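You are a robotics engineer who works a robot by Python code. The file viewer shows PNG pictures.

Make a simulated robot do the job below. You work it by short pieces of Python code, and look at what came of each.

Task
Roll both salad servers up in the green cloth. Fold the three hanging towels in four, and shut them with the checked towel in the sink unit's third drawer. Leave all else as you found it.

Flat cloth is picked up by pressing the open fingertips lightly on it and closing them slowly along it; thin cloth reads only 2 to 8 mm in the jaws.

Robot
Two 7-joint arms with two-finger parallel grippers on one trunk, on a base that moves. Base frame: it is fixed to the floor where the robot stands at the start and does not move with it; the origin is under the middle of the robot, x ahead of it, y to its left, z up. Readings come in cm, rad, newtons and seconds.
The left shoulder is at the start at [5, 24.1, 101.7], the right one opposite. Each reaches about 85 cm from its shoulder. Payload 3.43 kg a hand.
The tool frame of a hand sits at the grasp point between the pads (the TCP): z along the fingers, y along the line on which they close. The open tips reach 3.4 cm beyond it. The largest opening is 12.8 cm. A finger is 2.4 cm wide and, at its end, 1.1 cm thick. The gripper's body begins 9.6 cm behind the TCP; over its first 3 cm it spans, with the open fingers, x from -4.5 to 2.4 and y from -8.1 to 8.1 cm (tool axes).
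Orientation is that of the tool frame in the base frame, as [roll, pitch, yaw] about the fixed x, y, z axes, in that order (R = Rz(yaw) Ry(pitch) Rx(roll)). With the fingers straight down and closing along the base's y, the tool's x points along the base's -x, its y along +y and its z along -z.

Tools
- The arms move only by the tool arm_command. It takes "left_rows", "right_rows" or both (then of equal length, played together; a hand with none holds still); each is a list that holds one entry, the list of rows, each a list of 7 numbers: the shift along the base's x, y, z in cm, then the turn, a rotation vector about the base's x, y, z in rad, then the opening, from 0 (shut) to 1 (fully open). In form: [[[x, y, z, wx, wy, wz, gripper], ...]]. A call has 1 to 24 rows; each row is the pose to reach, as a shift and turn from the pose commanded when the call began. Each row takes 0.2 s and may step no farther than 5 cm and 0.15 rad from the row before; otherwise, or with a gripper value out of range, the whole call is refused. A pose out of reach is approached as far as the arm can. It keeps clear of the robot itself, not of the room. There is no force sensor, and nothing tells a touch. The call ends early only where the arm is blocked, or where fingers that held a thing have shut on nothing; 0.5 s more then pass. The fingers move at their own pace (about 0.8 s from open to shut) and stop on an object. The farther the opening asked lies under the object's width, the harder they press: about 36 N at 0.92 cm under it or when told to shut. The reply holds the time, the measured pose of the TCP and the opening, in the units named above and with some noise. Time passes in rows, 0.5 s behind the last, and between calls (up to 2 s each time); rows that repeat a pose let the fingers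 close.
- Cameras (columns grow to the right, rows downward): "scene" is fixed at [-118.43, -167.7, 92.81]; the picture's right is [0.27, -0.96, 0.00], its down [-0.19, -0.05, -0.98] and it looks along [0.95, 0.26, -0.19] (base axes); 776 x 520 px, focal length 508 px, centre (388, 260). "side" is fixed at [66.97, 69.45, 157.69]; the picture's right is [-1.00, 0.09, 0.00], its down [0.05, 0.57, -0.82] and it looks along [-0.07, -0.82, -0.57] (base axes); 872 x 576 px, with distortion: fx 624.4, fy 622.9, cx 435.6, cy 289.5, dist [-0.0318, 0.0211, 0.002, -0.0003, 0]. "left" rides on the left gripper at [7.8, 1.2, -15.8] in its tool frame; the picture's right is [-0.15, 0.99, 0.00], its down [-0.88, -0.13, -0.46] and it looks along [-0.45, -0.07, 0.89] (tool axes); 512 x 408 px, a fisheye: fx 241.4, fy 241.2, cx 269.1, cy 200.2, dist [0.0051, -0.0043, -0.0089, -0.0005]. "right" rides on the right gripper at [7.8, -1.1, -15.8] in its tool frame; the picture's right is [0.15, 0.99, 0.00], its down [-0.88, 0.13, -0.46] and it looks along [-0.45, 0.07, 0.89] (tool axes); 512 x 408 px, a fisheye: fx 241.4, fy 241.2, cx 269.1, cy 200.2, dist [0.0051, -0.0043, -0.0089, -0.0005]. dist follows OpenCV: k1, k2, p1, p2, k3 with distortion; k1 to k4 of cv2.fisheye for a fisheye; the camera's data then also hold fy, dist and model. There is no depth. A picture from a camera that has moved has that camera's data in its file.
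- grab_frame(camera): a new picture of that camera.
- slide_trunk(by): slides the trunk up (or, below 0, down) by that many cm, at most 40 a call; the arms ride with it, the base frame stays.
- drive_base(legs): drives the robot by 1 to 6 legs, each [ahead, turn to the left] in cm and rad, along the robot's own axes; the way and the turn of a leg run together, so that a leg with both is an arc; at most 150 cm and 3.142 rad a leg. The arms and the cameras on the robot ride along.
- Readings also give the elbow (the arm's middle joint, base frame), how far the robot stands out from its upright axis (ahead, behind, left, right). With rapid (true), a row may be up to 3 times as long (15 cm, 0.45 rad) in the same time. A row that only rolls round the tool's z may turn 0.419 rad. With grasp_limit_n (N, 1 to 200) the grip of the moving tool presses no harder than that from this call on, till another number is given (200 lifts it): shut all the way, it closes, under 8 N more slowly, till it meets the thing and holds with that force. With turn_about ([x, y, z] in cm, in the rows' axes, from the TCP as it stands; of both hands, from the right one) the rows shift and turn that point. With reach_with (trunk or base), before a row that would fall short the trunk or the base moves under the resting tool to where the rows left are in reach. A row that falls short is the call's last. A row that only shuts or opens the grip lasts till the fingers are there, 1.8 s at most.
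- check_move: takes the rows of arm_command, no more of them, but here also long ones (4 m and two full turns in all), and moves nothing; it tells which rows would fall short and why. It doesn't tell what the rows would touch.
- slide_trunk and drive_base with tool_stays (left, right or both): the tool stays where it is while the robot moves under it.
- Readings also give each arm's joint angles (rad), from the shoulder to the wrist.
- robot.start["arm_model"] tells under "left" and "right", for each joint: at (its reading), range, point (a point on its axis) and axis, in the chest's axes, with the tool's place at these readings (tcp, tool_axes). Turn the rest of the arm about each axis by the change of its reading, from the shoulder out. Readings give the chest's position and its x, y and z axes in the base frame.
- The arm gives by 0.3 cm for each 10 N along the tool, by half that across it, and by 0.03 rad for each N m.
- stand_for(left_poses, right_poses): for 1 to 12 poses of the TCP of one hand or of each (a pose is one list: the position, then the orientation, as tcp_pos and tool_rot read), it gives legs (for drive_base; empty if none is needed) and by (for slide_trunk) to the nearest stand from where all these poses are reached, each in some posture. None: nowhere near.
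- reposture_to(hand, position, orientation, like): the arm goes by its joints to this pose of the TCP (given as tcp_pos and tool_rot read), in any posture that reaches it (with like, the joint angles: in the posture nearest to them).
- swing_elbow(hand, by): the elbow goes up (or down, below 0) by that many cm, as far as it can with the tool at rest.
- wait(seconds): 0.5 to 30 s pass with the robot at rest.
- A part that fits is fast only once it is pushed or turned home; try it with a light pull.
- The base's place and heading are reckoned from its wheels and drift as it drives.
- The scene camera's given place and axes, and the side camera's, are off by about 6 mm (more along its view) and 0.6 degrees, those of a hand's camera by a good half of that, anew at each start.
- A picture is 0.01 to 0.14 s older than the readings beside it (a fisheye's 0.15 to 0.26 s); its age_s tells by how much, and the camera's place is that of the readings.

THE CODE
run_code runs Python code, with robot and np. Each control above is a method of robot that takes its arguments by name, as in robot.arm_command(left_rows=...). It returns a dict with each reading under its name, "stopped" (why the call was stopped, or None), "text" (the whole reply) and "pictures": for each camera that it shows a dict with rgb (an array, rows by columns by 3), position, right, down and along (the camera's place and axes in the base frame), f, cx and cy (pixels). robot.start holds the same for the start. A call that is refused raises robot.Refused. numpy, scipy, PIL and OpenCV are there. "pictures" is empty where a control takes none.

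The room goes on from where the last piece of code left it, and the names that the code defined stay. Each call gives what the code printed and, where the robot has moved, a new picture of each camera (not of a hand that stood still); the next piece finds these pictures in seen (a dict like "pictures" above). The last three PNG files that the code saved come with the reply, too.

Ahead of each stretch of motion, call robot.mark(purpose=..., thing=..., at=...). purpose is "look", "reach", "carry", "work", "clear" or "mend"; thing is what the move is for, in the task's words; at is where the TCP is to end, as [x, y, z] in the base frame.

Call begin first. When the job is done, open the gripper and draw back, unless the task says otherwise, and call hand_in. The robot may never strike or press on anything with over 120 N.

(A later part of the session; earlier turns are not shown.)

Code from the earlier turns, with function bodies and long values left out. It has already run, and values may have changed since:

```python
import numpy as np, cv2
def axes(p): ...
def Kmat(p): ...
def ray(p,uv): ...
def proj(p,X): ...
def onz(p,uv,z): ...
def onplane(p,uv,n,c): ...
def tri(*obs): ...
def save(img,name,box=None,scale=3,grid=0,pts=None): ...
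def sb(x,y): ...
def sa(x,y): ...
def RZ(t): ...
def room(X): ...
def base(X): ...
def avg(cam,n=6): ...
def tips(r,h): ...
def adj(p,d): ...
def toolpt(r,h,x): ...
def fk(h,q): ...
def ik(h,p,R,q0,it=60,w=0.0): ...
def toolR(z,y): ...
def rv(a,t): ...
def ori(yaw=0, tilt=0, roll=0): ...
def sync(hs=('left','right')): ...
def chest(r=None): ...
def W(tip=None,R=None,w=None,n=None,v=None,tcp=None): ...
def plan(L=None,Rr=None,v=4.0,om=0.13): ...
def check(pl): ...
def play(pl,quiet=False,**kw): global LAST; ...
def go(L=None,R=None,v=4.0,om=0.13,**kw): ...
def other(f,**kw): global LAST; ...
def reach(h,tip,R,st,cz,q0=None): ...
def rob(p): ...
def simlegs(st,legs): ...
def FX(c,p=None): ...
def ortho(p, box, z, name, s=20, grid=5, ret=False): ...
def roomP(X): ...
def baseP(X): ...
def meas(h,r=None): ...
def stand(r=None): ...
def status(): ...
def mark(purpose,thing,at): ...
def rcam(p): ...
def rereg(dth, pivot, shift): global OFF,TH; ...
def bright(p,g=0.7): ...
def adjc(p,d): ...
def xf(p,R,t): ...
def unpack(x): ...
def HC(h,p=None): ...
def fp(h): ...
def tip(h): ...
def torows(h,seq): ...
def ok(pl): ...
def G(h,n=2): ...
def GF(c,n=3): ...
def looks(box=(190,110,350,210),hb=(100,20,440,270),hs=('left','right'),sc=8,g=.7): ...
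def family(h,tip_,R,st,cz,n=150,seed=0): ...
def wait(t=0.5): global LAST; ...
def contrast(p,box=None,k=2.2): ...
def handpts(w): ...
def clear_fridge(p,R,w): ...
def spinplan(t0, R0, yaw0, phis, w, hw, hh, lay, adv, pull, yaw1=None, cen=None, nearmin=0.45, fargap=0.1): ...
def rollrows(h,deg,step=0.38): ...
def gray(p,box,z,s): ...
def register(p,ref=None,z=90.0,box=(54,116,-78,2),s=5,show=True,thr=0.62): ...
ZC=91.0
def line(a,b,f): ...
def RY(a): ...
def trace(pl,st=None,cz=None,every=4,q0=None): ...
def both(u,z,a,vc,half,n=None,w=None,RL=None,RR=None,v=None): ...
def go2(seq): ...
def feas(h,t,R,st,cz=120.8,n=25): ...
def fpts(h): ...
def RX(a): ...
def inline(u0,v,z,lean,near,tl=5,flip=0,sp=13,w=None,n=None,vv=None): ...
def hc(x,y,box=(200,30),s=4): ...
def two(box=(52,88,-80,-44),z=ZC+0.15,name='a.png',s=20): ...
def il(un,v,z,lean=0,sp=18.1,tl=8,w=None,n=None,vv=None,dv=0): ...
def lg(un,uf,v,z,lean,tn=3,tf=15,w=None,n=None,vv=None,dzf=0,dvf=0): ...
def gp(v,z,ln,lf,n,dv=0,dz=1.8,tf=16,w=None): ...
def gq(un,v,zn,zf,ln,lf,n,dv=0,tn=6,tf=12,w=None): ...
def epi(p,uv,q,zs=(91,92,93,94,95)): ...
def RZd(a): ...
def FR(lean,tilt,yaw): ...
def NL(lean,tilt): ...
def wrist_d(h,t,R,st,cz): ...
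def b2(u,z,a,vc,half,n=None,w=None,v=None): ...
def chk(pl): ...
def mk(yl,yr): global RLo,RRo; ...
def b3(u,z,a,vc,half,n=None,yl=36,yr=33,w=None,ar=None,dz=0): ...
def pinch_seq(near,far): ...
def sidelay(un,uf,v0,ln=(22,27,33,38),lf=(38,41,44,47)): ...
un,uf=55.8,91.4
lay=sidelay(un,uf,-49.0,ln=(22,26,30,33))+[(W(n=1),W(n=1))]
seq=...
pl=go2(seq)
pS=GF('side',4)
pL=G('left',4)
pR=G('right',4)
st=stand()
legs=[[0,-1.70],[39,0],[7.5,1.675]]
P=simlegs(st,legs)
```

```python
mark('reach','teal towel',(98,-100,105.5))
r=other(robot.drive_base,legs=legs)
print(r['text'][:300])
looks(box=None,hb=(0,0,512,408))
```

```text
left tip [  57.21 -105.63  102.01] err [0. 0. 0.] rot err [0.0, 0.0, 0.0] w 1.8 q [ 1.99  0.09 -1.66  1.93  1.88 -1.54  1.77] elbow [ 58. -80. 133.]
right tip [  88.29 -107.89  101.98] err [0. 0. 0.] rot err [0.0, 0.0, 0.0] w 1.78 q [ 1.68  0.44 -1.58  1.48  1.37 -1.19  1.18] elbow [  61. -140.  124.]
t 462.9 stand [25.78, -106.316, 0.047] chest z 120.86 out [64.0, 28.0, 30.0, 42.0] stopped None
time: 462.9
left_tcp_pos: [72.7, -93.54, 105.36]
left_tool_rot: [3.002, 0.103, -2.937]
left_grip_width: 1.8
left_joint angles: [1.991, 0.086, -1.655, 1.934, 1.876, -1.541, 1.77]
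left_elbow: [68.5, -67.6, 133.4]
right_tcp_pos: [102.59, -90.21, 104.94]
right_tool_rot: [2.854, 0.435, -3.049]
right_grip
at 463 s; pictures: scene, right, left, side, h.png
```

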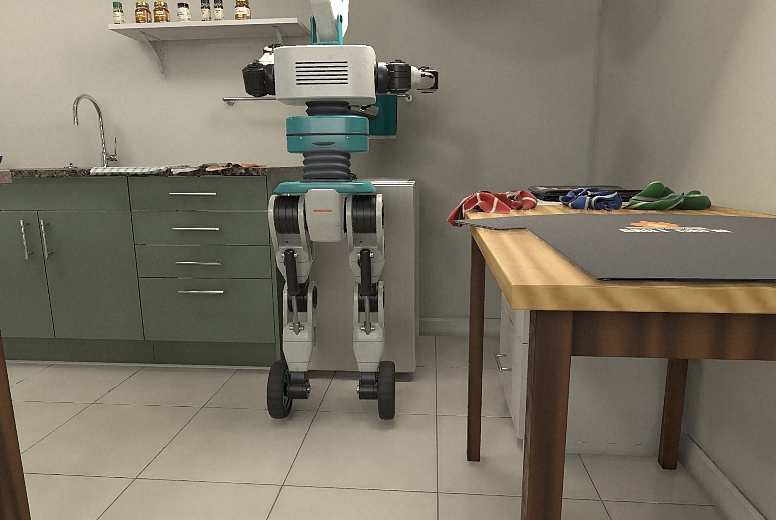

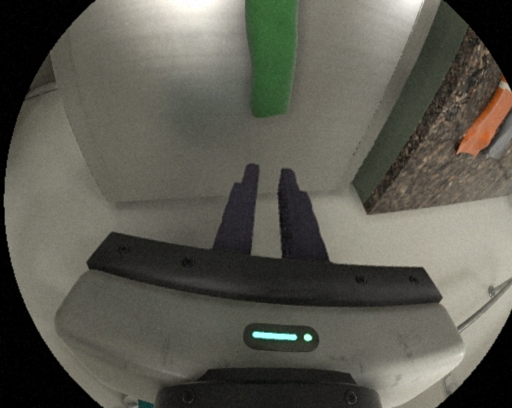

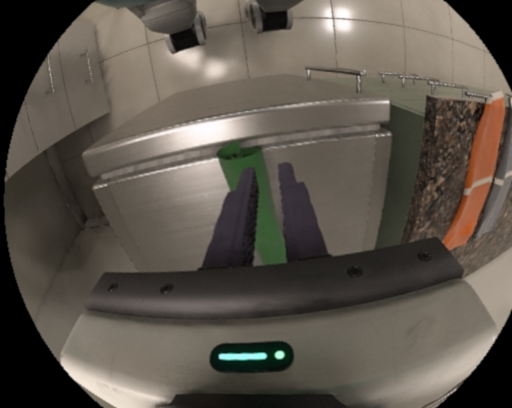

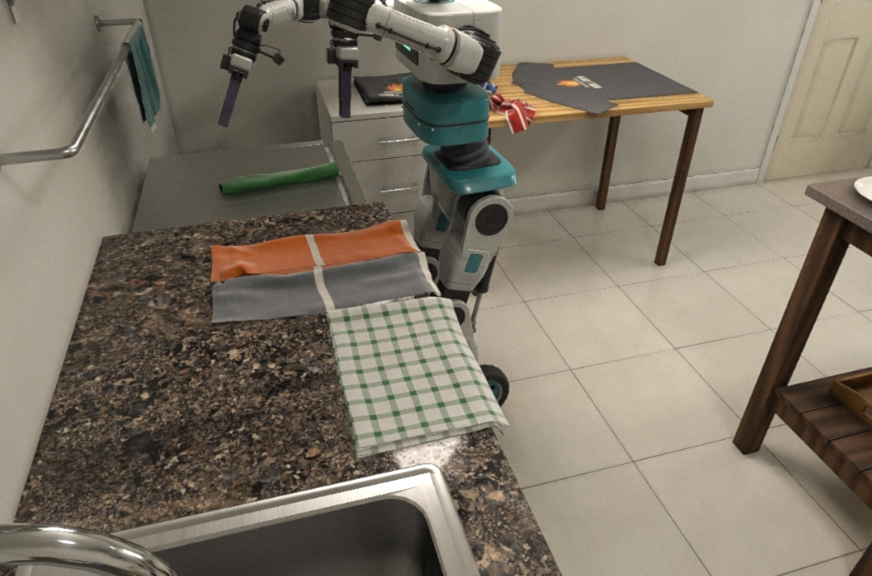

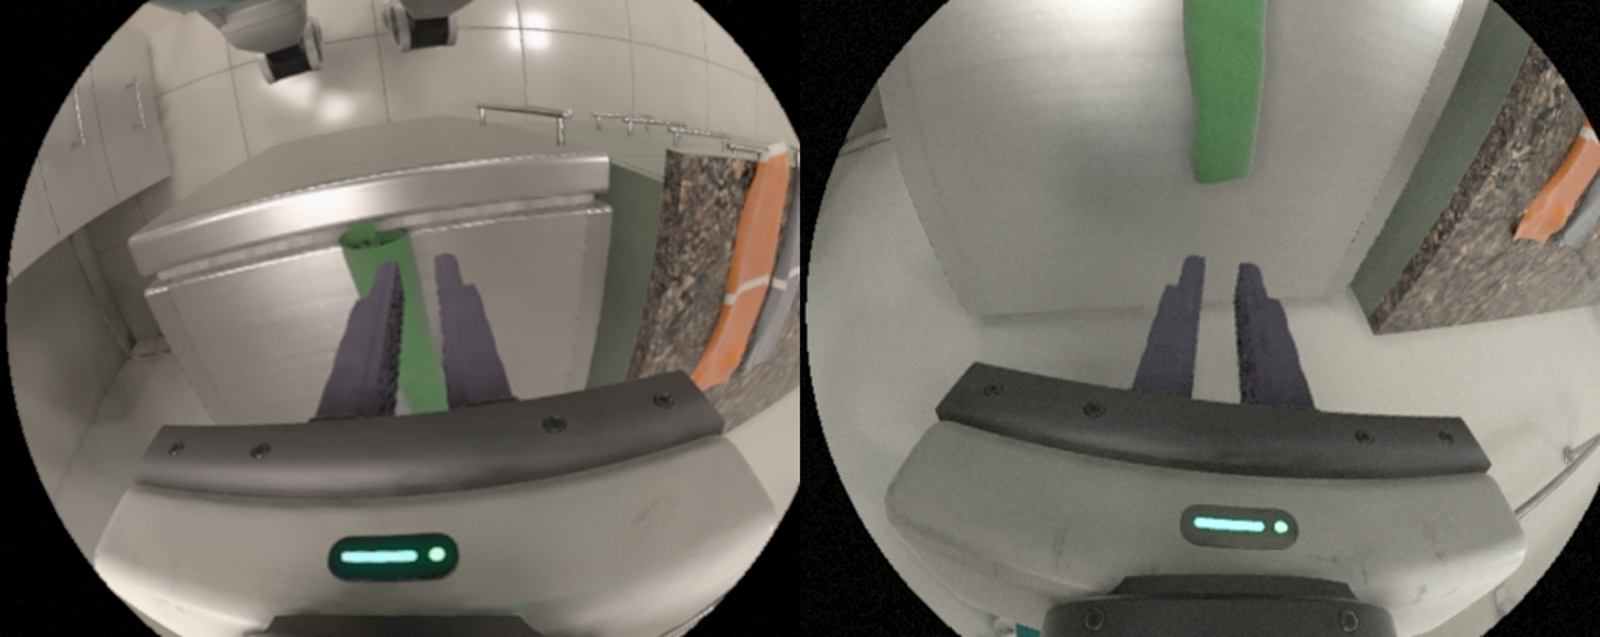

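```python
pL=G('left',4); pR=G('right',4)
a=register(pL,z=ZC,box=(55,100,-76,-62),thr=0.5); b=register(pR,z=ZC,box=(70,115,-76,-30),thr=0.5)
ortho(pL,(48,100,-140,-45),ZC,'a.png',s=12); ortho(pR,(70,120,-140,-45),ZC,'b.png',s=12)
```

```text
n 36 26 centre [ 72. -69.] shift [0.89 0.43] rot 0.0077 scale 1.0018 dz -0.05
n 161 108 centre [ 98.13 -58.57] shift [0.76 0.52] rot 0.006 scale 0.9933 dz 0.16
at 463 s; pictures: a.png, b.png
```

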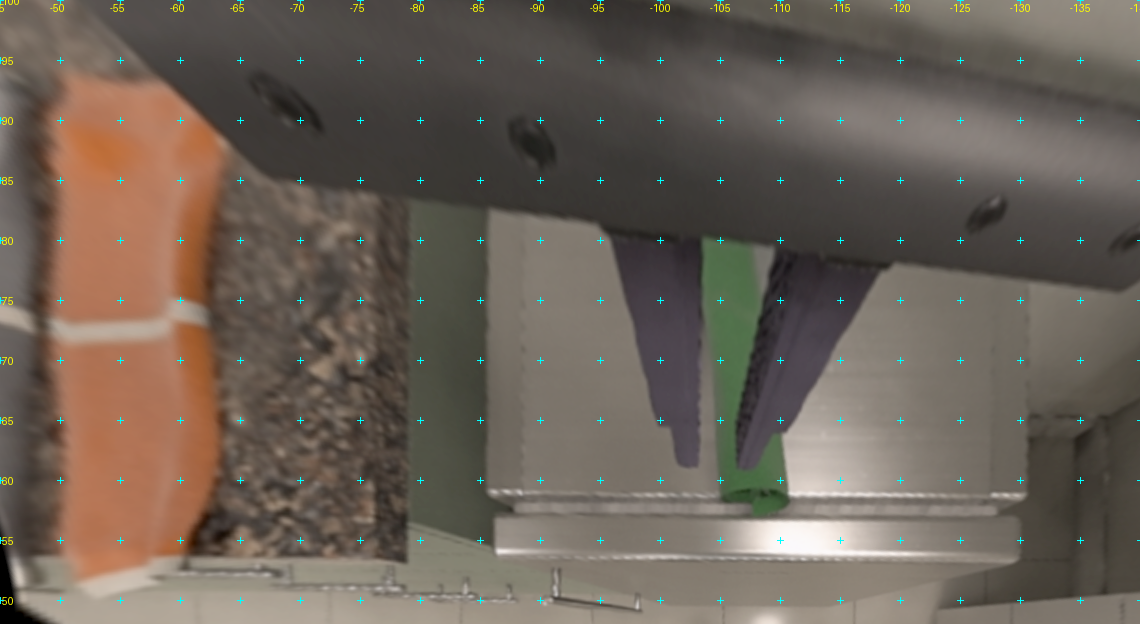

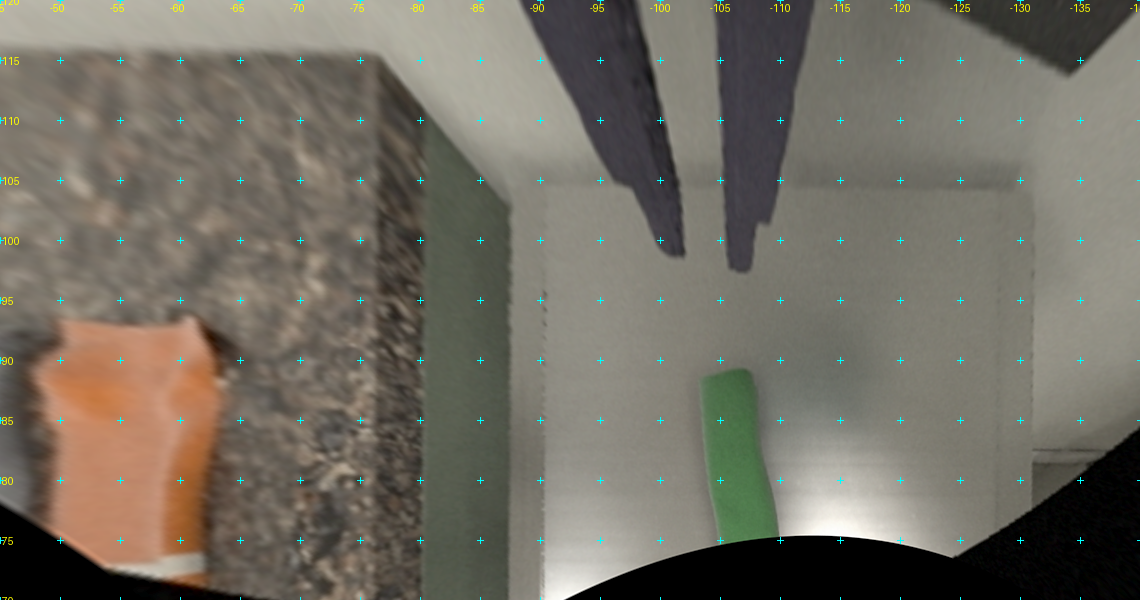

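```python
rereg(0.006,np.array([85.,-64.]),np.array([0.82,0.47])); print(stand())
vc=-111.9; H=9.7
for yl,yr in ((42,42),(40,40),(38,38),(36,36)):
    hover=[(W((75,-101,109),RY(35)@ori(-15,84),w=4.4,n=6),W((91,-117,108),RY(22)@ori(15,84),w=4.4,n=6)),
       (W((101,-100.3,105.0),ori(-yl,84),n=8),W((101,-123.5,105.0),ori(yr,84),n=8))]
    g=[(W((106.2,-100.2,105),n=3),W((106.2,-123.6,105),n=3)),(W((106.9,-102,105),n=2),W((106.9,-121.8,105),n=2))]
    pull=[b3(99,107,4,vc,H,4,yr=20,yl=24),b3(92,115,16,vc,H,4,yr=16,yl=20),b3(85,133,35,vc,H,7,yr=24,yl=26),b3(77,149,35,vc,H,7,yr=28,yl=30)]
    s=chk(go2(hover+g+pull)); s2=chk(go2(hover+g)); print(yl,s,'|',s2)
    if 'every row' in s and 'every row' in s2: break
pl=go2(hover+[(W(n=1),W(n=1))])
mark('reach','teal towel',(98.4,-98.2,105.3))
r=play(pl)
pL=G('left',4); pR=G('right',4)
save(bright(pL,.6),'l.png',(130,120,350,230),7,10); save(bright(pR,.6),'r.png',(190,120,410,230),7,10)
pS=GF('side',4); save(bright(pS,.6),'s.png',(120,70,190,145),12,10)
```

```text
(np.float64(26.85484603243659), np.float64(-106.20032988260124), np.float64(0.05265116775162601))
42 42 rows: every row is in reach | 20 rows: every row is in reach
left tip [ 100.99 -100.2   105.  ] err [-0.01  0.1   0.01] rot err [0.003, 0.002, 0.001] w 4.42 q [ 1.23  0.53 -1.42  1.23 -0.17  0.1   1.46] elbow [ 56. -66. 112.]
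right tip [ 100.97 -123.49  105.  ] err [-0.02  0.01 -0.01] rot err [0.002, -0.002, 0.001] w 4.37 q [ 1.23  0.91 -1.45  1.29  0.15  0.31  1.22] elbow [  54. -152.  114.]
t 466.7 stand [26.855, -106.2, 0.053] chest z 120.89 out [77.0, 28.0, 45.0, 54.0] stopped None
at 467 s; pictures: scene, right, left, side, l.png, r.png, s.png
```

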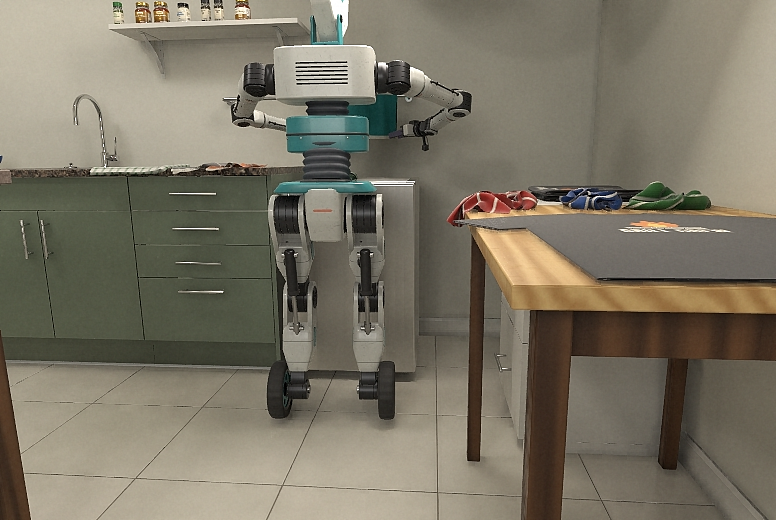

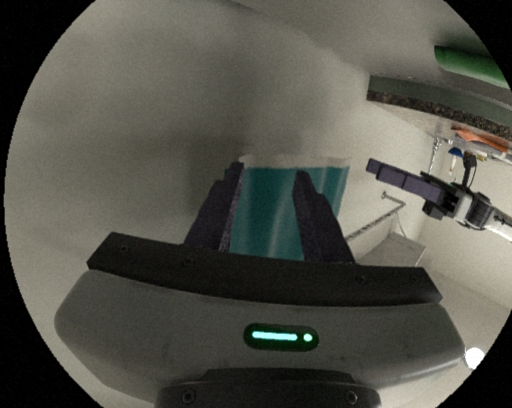

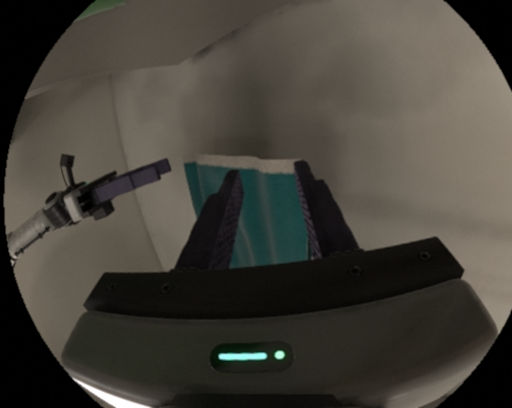

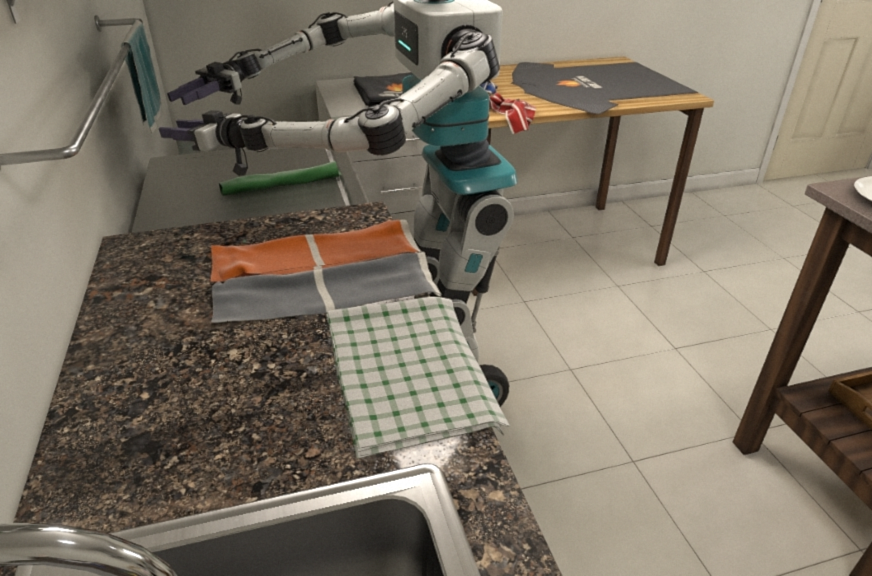

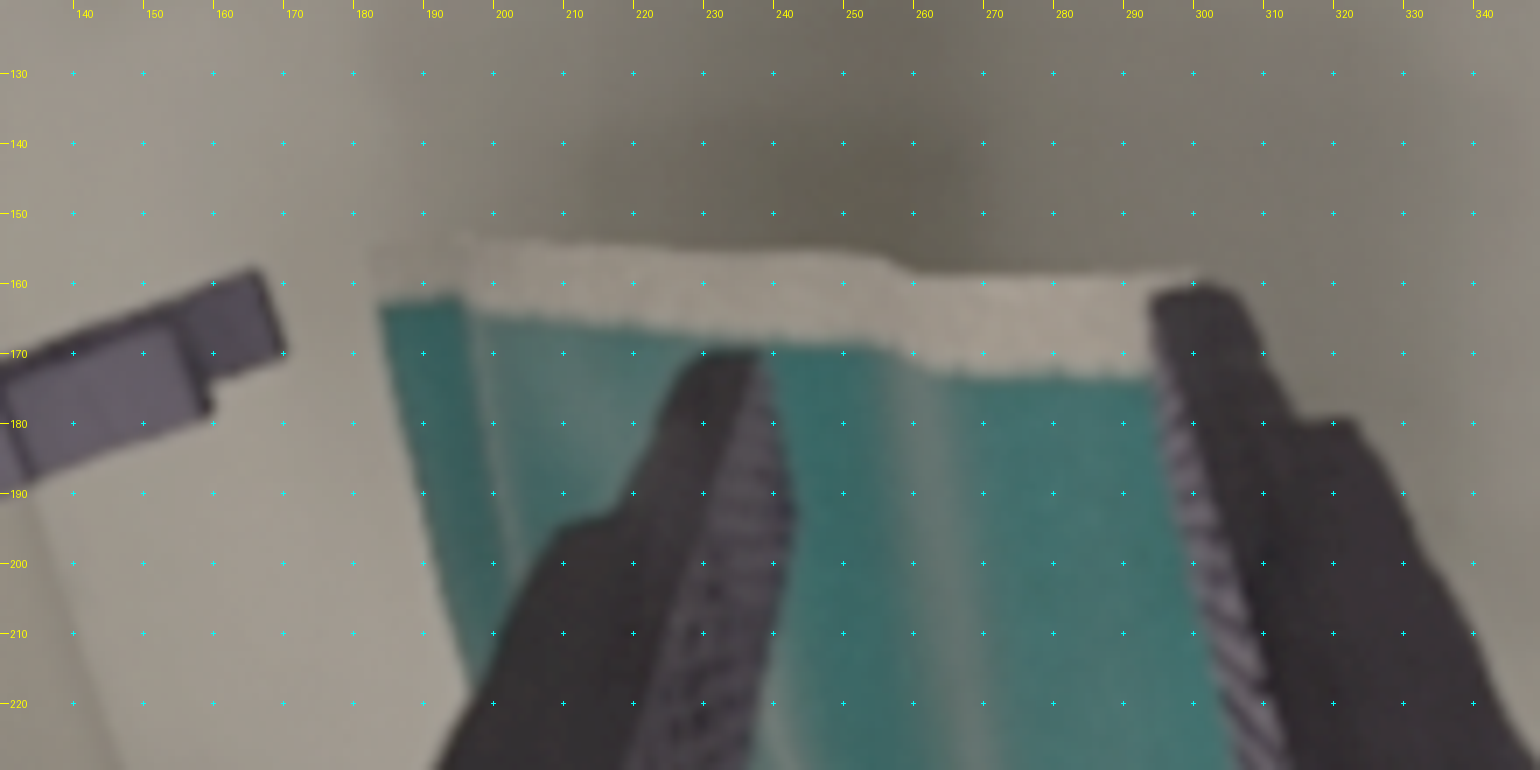

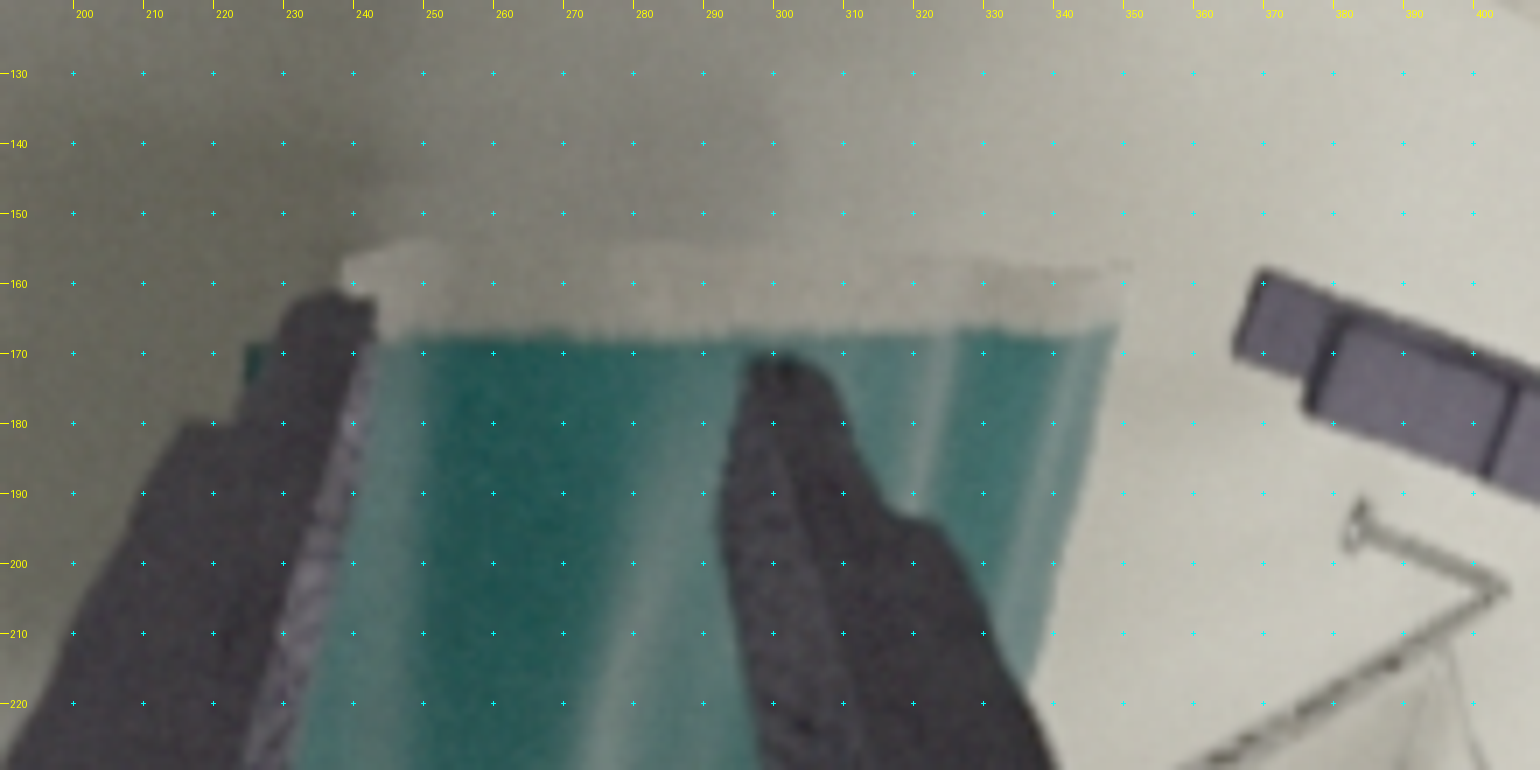

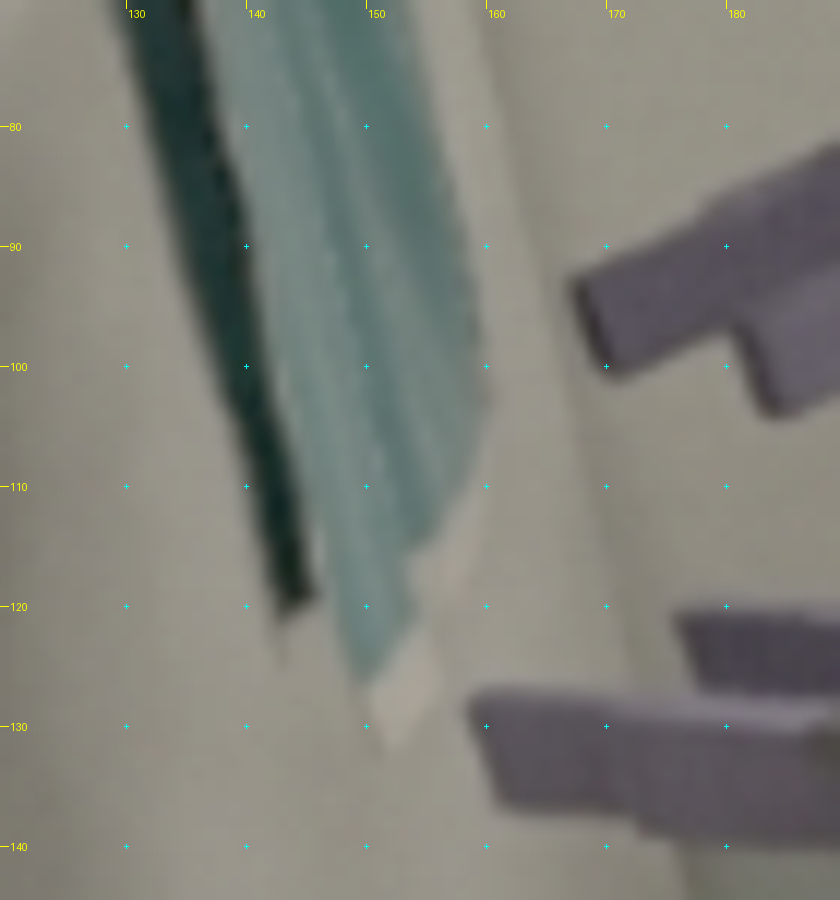

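```python
cl=tri((pL,(300.5,158)),(pR,(351,157))); cr=tri((pL,(182,155)),(pR,(238.3,156.8)))
print(cl,cr, tri((pL,(183.5,163)),(pR,(240.5,168.7))))
def along(p,uv,ax,vals):
    o=np.array(p['position']); d=np.array(ray(p,uv)).ravel(); return [np.round(o+d*(x-o[ax])/d[ax],2) for x in vals]
print('back right',along(pR,(224.5,168.5),1,(cr[0][1]+.5,cr[0][1],cr[0][1]-.5)))
print('front left side',along(pS,(152,132.5),1,(cl[0][1],)),'back left',along(pS,(143,125),1,(cl[0][1]+.5,cl[0][1],cl[0][1]-.5)))
```

```text
(array([105.37, -99.83, 104.5 ]), [0.08, 0.08]) (array([ 105.1 , -123.78,  104.12]), [0.01, 0.01]) (array([ 104.92, -123.46,  105.38]), [0.07, 0.07])
back right [array([ 108.01, -123.28,  106.13]), array([ 107.27, -123.78,  105.9 ]), array([ 106.54, -124.28,  105.66])]
front left side [array([105.33, -99.83, 104.35])] back left [array([106.79, -99.33, 106.53]), array([106.87, -99.83, 106.36]), array([ 106.96, -100.33,  106.2 ])]
at 467 s; pictures: none, as the robot has not moved
```

```python
g=[(W((106.0,-100.3,104.75),n=3),W((105.75,-123.2,104.45),n=3)),(W((106.38,-102.9,104.75),n=2),W((106.1,-120.65,104.45),n=2)),
   (W((106.85,-102.35,104.75),w=0,n=5),W((106.6,-121.2,104.45),w=0,n=5)),(W(n=1),W(n=1))]
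pl=go2(g); print(chk(pl))
mark('reach','teal towel',(104.3,-100,105.1))
r=play(pl)
looks(box=(110,20,270,160),hb=(120,60,420,270),sc=6)
```

```text
11 rows: every row is in reach
left tip [ 106.85 -102.39  104.75] err [ 0.01 -0.03  0.01] rot err [0.002, 0.002, -0.004] w 0.24 q [ 1.28  0.27 -1.4   0.76 -0.16  0.31  1.44] elbow [ 59. -74. 112.]
right tip [ 106.63 -121.18  104.47] err [0.04 0.01 0.01] rot err [0.002, -0.001, 0.003] w 0.19 q [ 1.29  0.68 -1.5   0.94  0.12  0.43  1.27] elbow [  58. -146.  114.]
t 469.8 stand [26.855, -106.2, 0.053] chest z 120.89 out [81.0, 28.0, 37.0, 48.0] stopped None
at 470 s; pictures: scene, right, left, side, h.png, s.png
```

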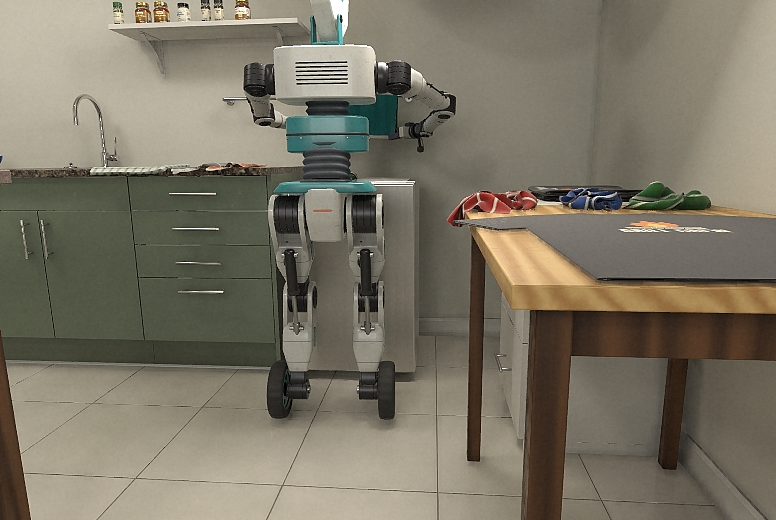

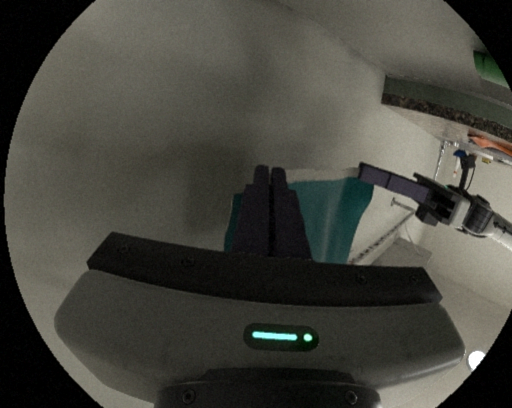

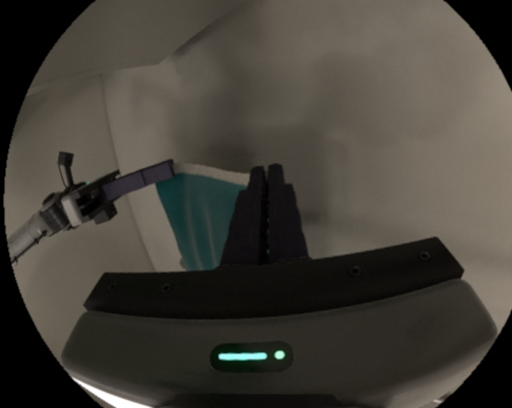

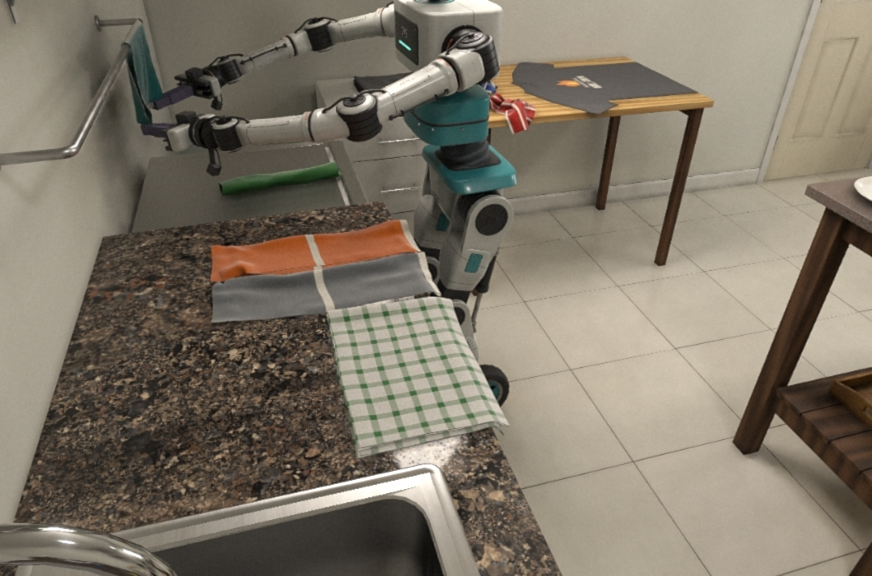

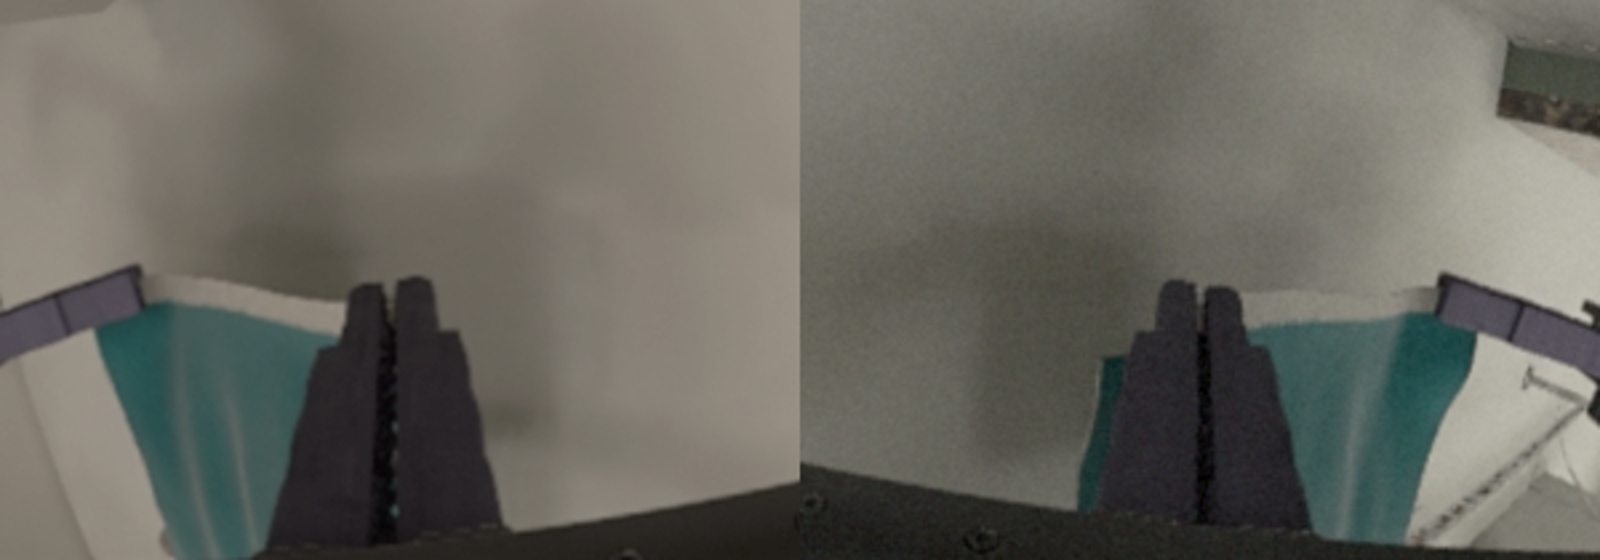

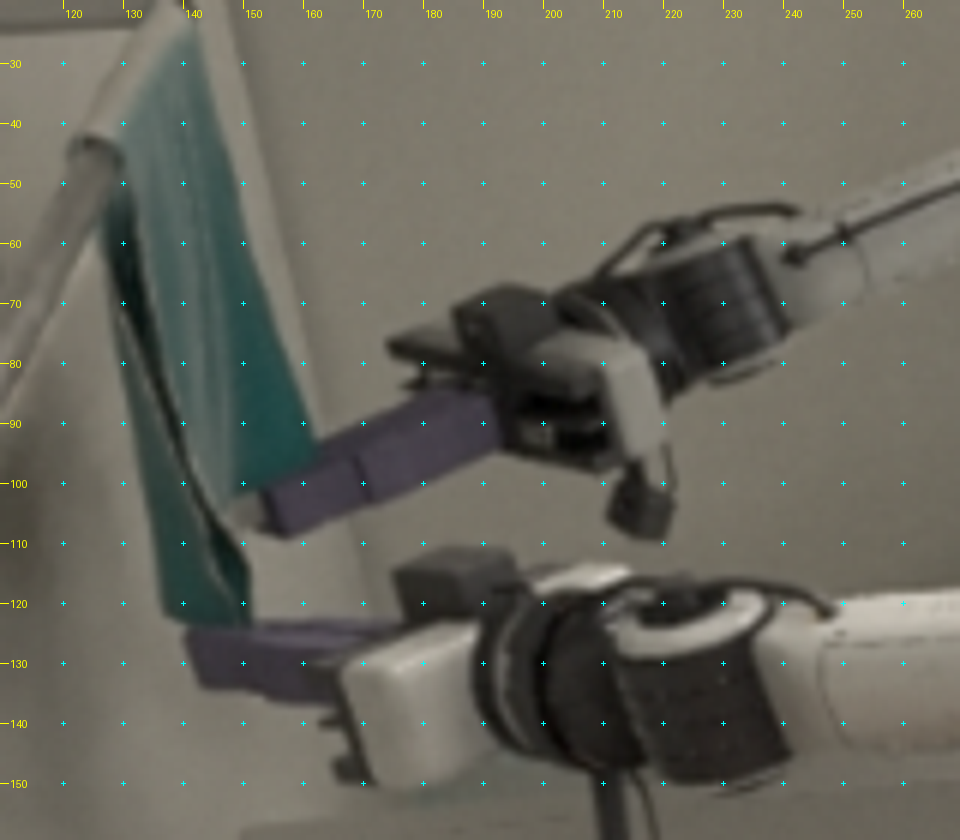

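```python
pL=G('left',6); pR=G('right',6); pS=GF('side',6)
save(bright(pL,.45),'l.png',(225,145,315,270),9,10); save(bright(pR,.5),'r.png',(320,145,410,230),10,10); save(bright(pS,.55),'s.png',(120,75,175,145),14,10)
```

```text
at 470 s; pictures: l.png, r.png, s.png
```

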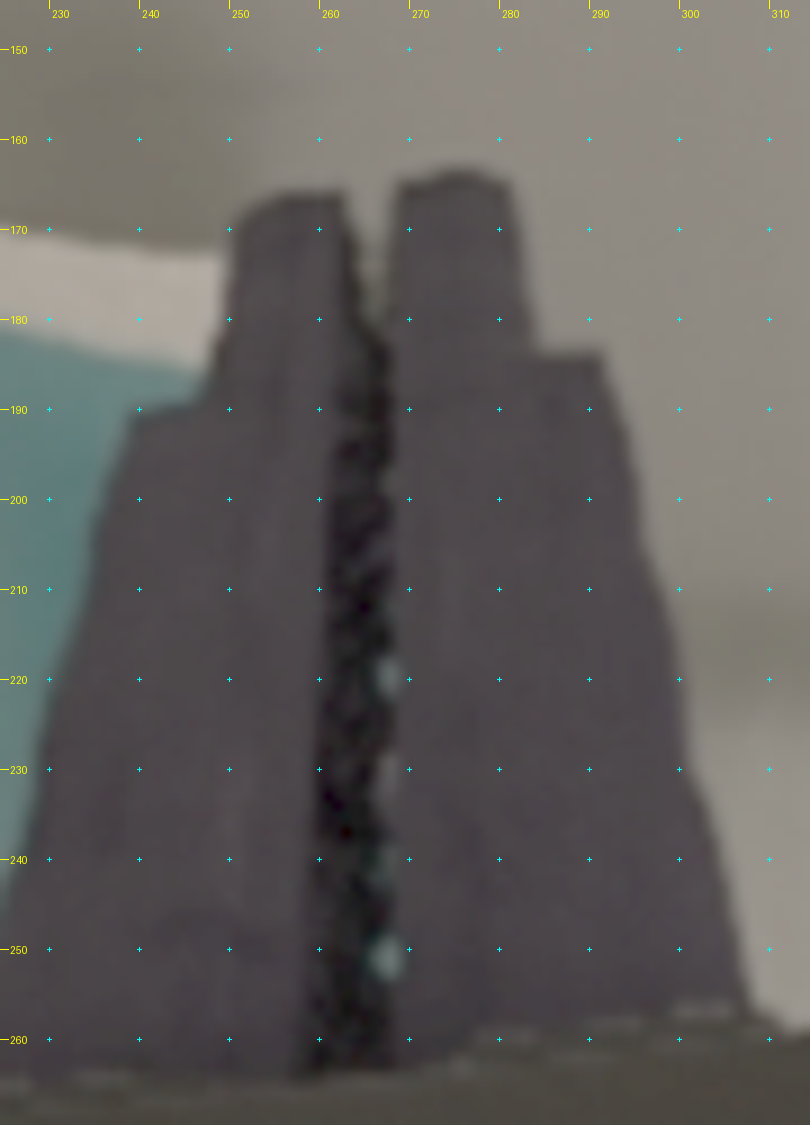

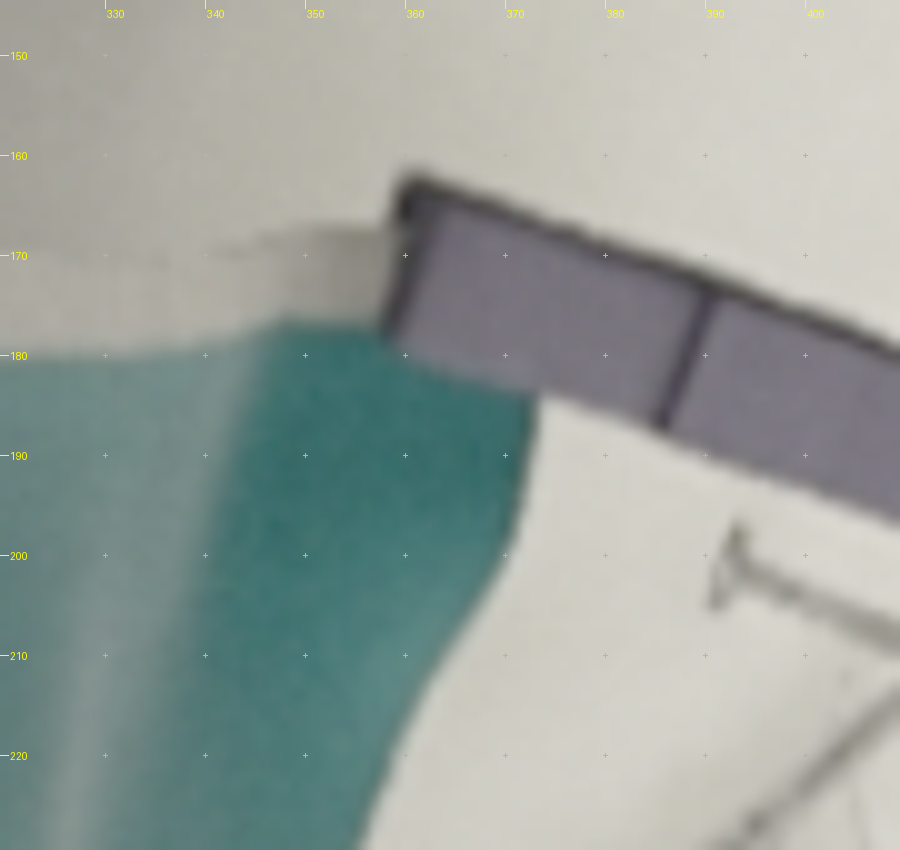

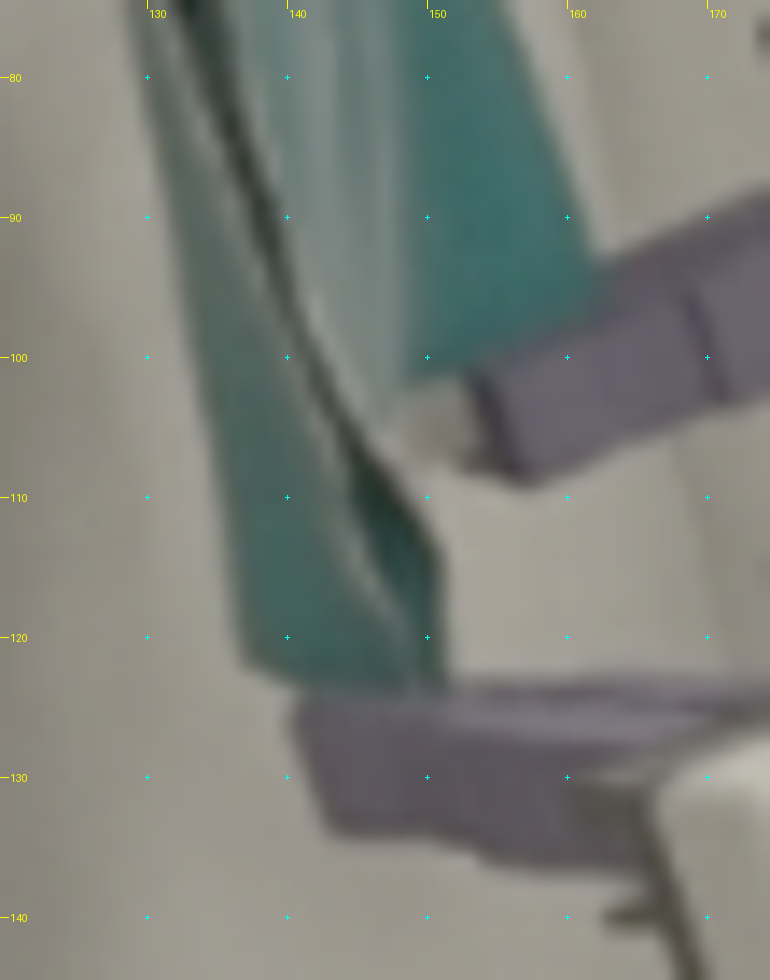

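```python
pl=plan([W((106.6,-102.4,104.7),w=2.2,n=3),W((106.4,-102.3,103.95),n=2),W(n=2)],None); print(chk(pl))
mark('mend','teal towel',(103.9,-100,104.3))
r=play(pl)
pL=G('left',3); pR=G('right',3); pS=GF('side',3)
save(bright(pL,.45),'l.png',(225,145,315,270),9,10); save(bright(pR,.5),'r.png',(320,145,410,230),10,10); save(bright(pS,.55),'s.png',(120,75,175,145),14,10)
```

```text
7 rows: every row is in reach
left tip [ 106.38 -102.24  103.92] err [-0.01  0.07 -0.02] rot err [0.003, 0.002, -0.004] w 2.21 q [ 1.25  0.29 -1.39  0.79 -0.16  0.3   1.42] elbow [ 59. -73. 112.]
right tip [ 106.63 -121.26  104.46] err [ 0.03 -0.06  0.  ] rot err [0.002, -0.001, 0.001] w 0.19 q [ 1.29  0.68 -1.5   0.94  0.12  0.43  1.27] elbow [  58. -146.  114.]
t 476.8 stand [26.855, -106.2, 0.053] chest z 120.89 out [81.0, 28.0, 38.0, 48.0] stopped None
at 477 s; pictures: scene, left, side, l.png, r.png, s.png
```

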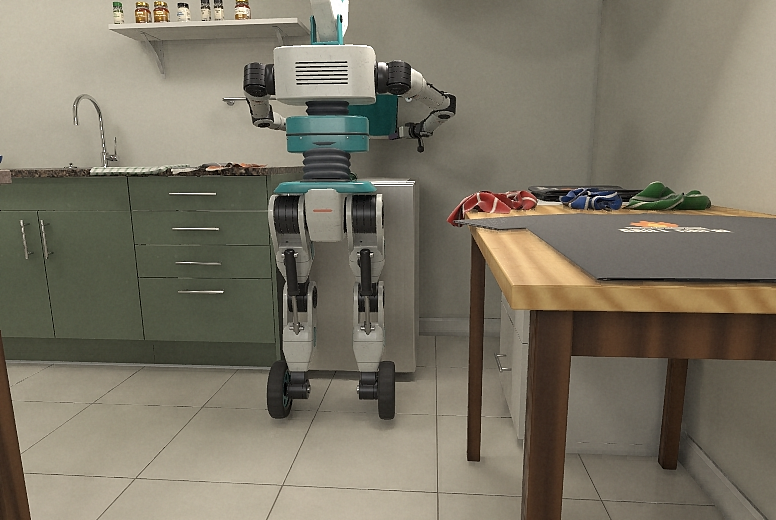

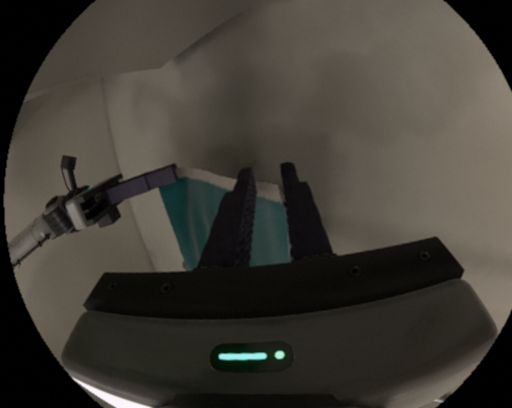

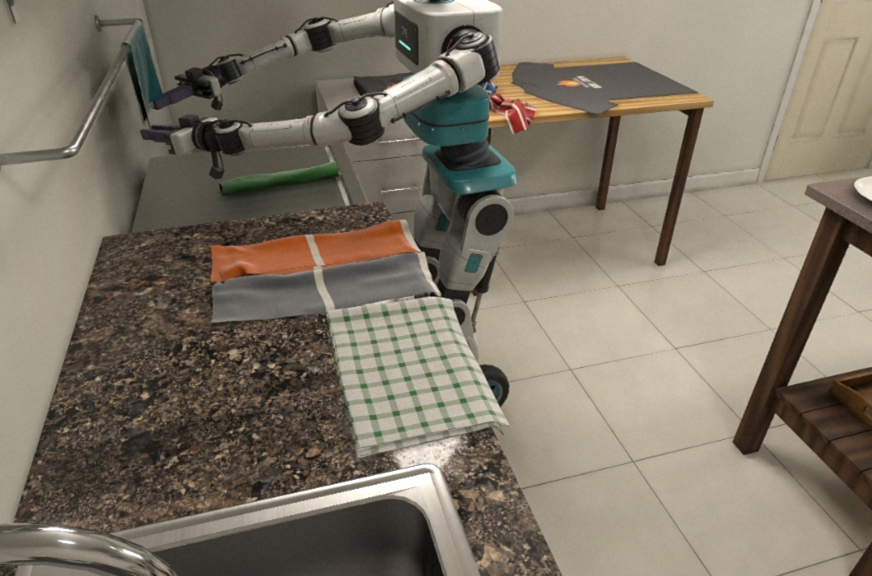

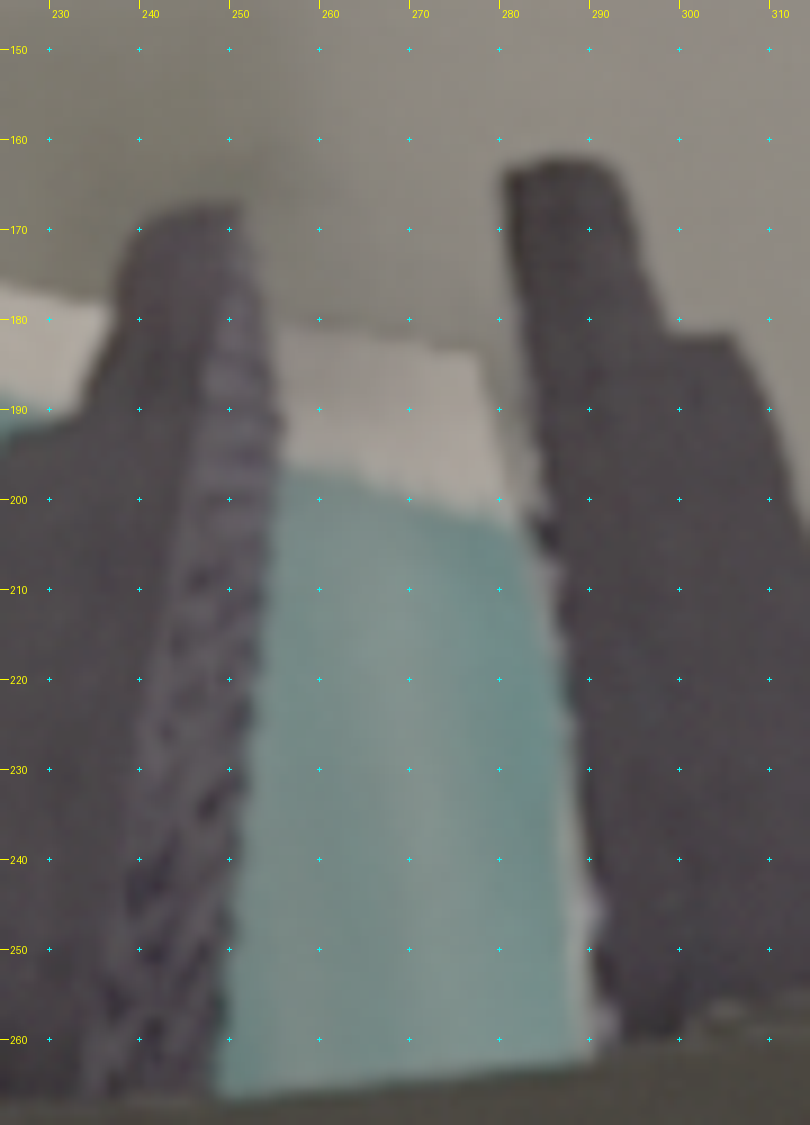

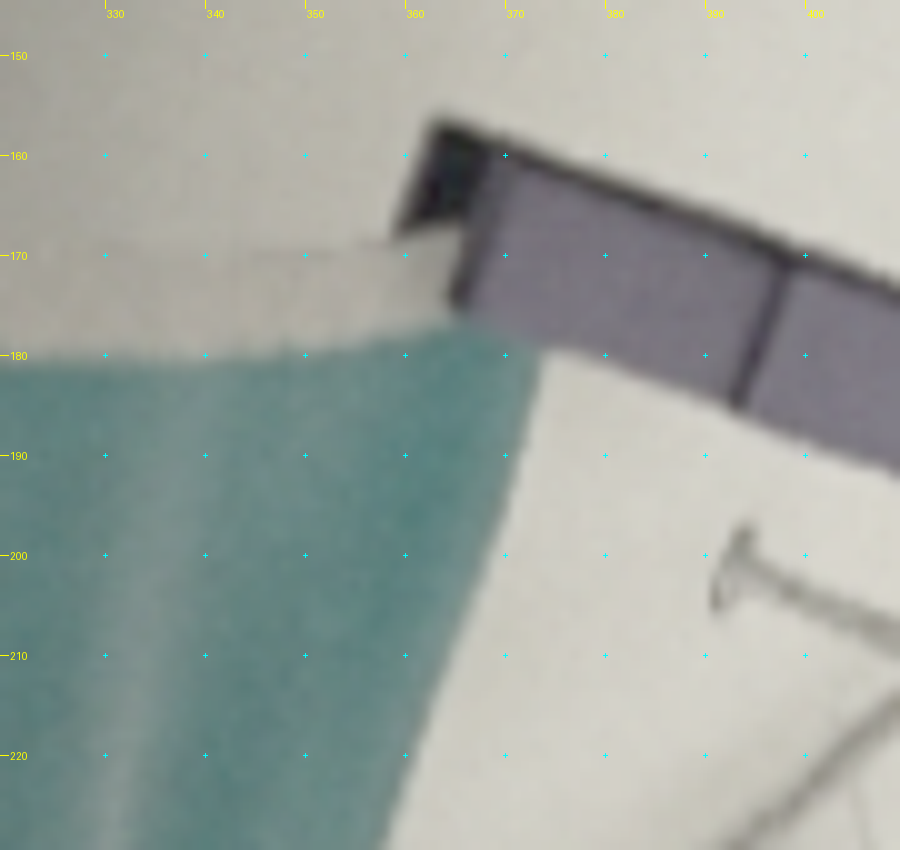

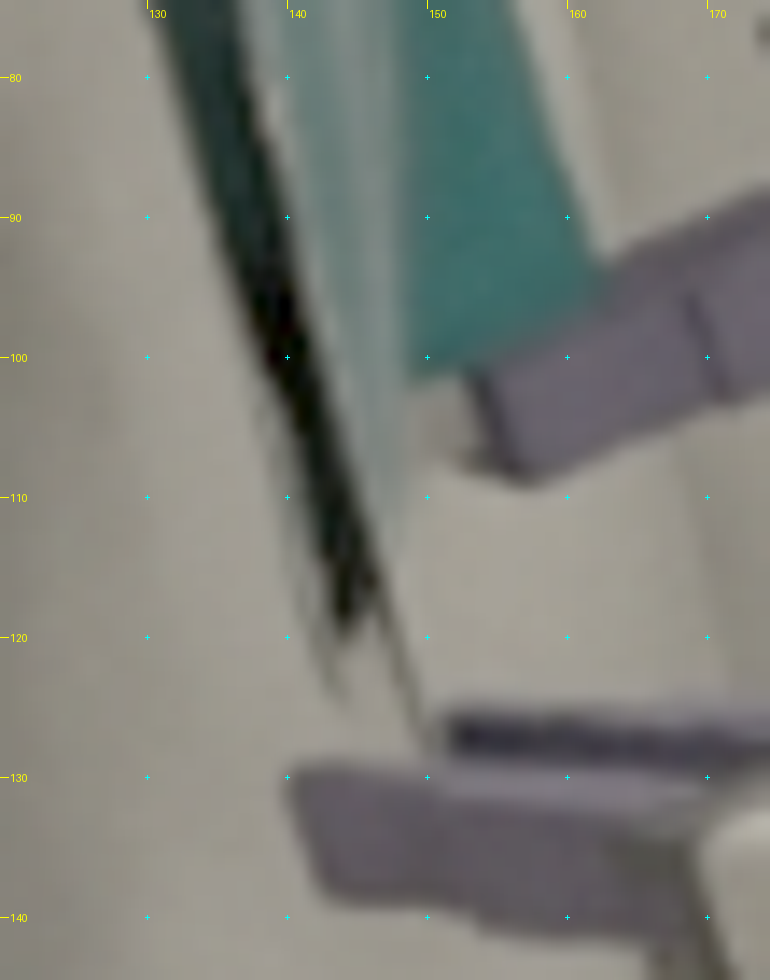

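```python
pl=plan([W((106.8,-102.75,104.15),n=2),W(w=0,n=4),W(n=1)],None); print(chk(pl))
mark('mend','teal towel',(104.3,-100.5,104.5))
r=play(pl)
pR=G('right',3); pS=GF('side',3)
save(bright(pR,.5),'r.png',(320,145,410,230),10,10); save(bright(pS,.55),'s.png',(120,75,175,145),14,10)
```

```text
7 rows: every row is in reach
left tip [ 106.83 -102.71  104.1 ] err [ 0.03  0.04 -0.04] rot err [0.003, 0.001, 0.001] w 0.19 q [ 1.26  0.26 -1.39  0.76 -0.16  0.3   1.42] elbow [ 59. -74. 112.]
right tip [ 106.61 -121.21  104.46] err [ 0.02 -0.03  0.  ] rot err [0.002, -0.001, 0.005] w 0.19 q [ 1.29  0.68 -1.5   0.94  0.12  0.43  1.27] elbow [  58. -146.  114.]
t 480.3 stand [26.855, -106.2, 0.053] chest z 120.89 out [81.0, 28.0, 37.0, 48.0] stopped None
at 481 s; pictures: scene, left, side, r.png, s.png
```

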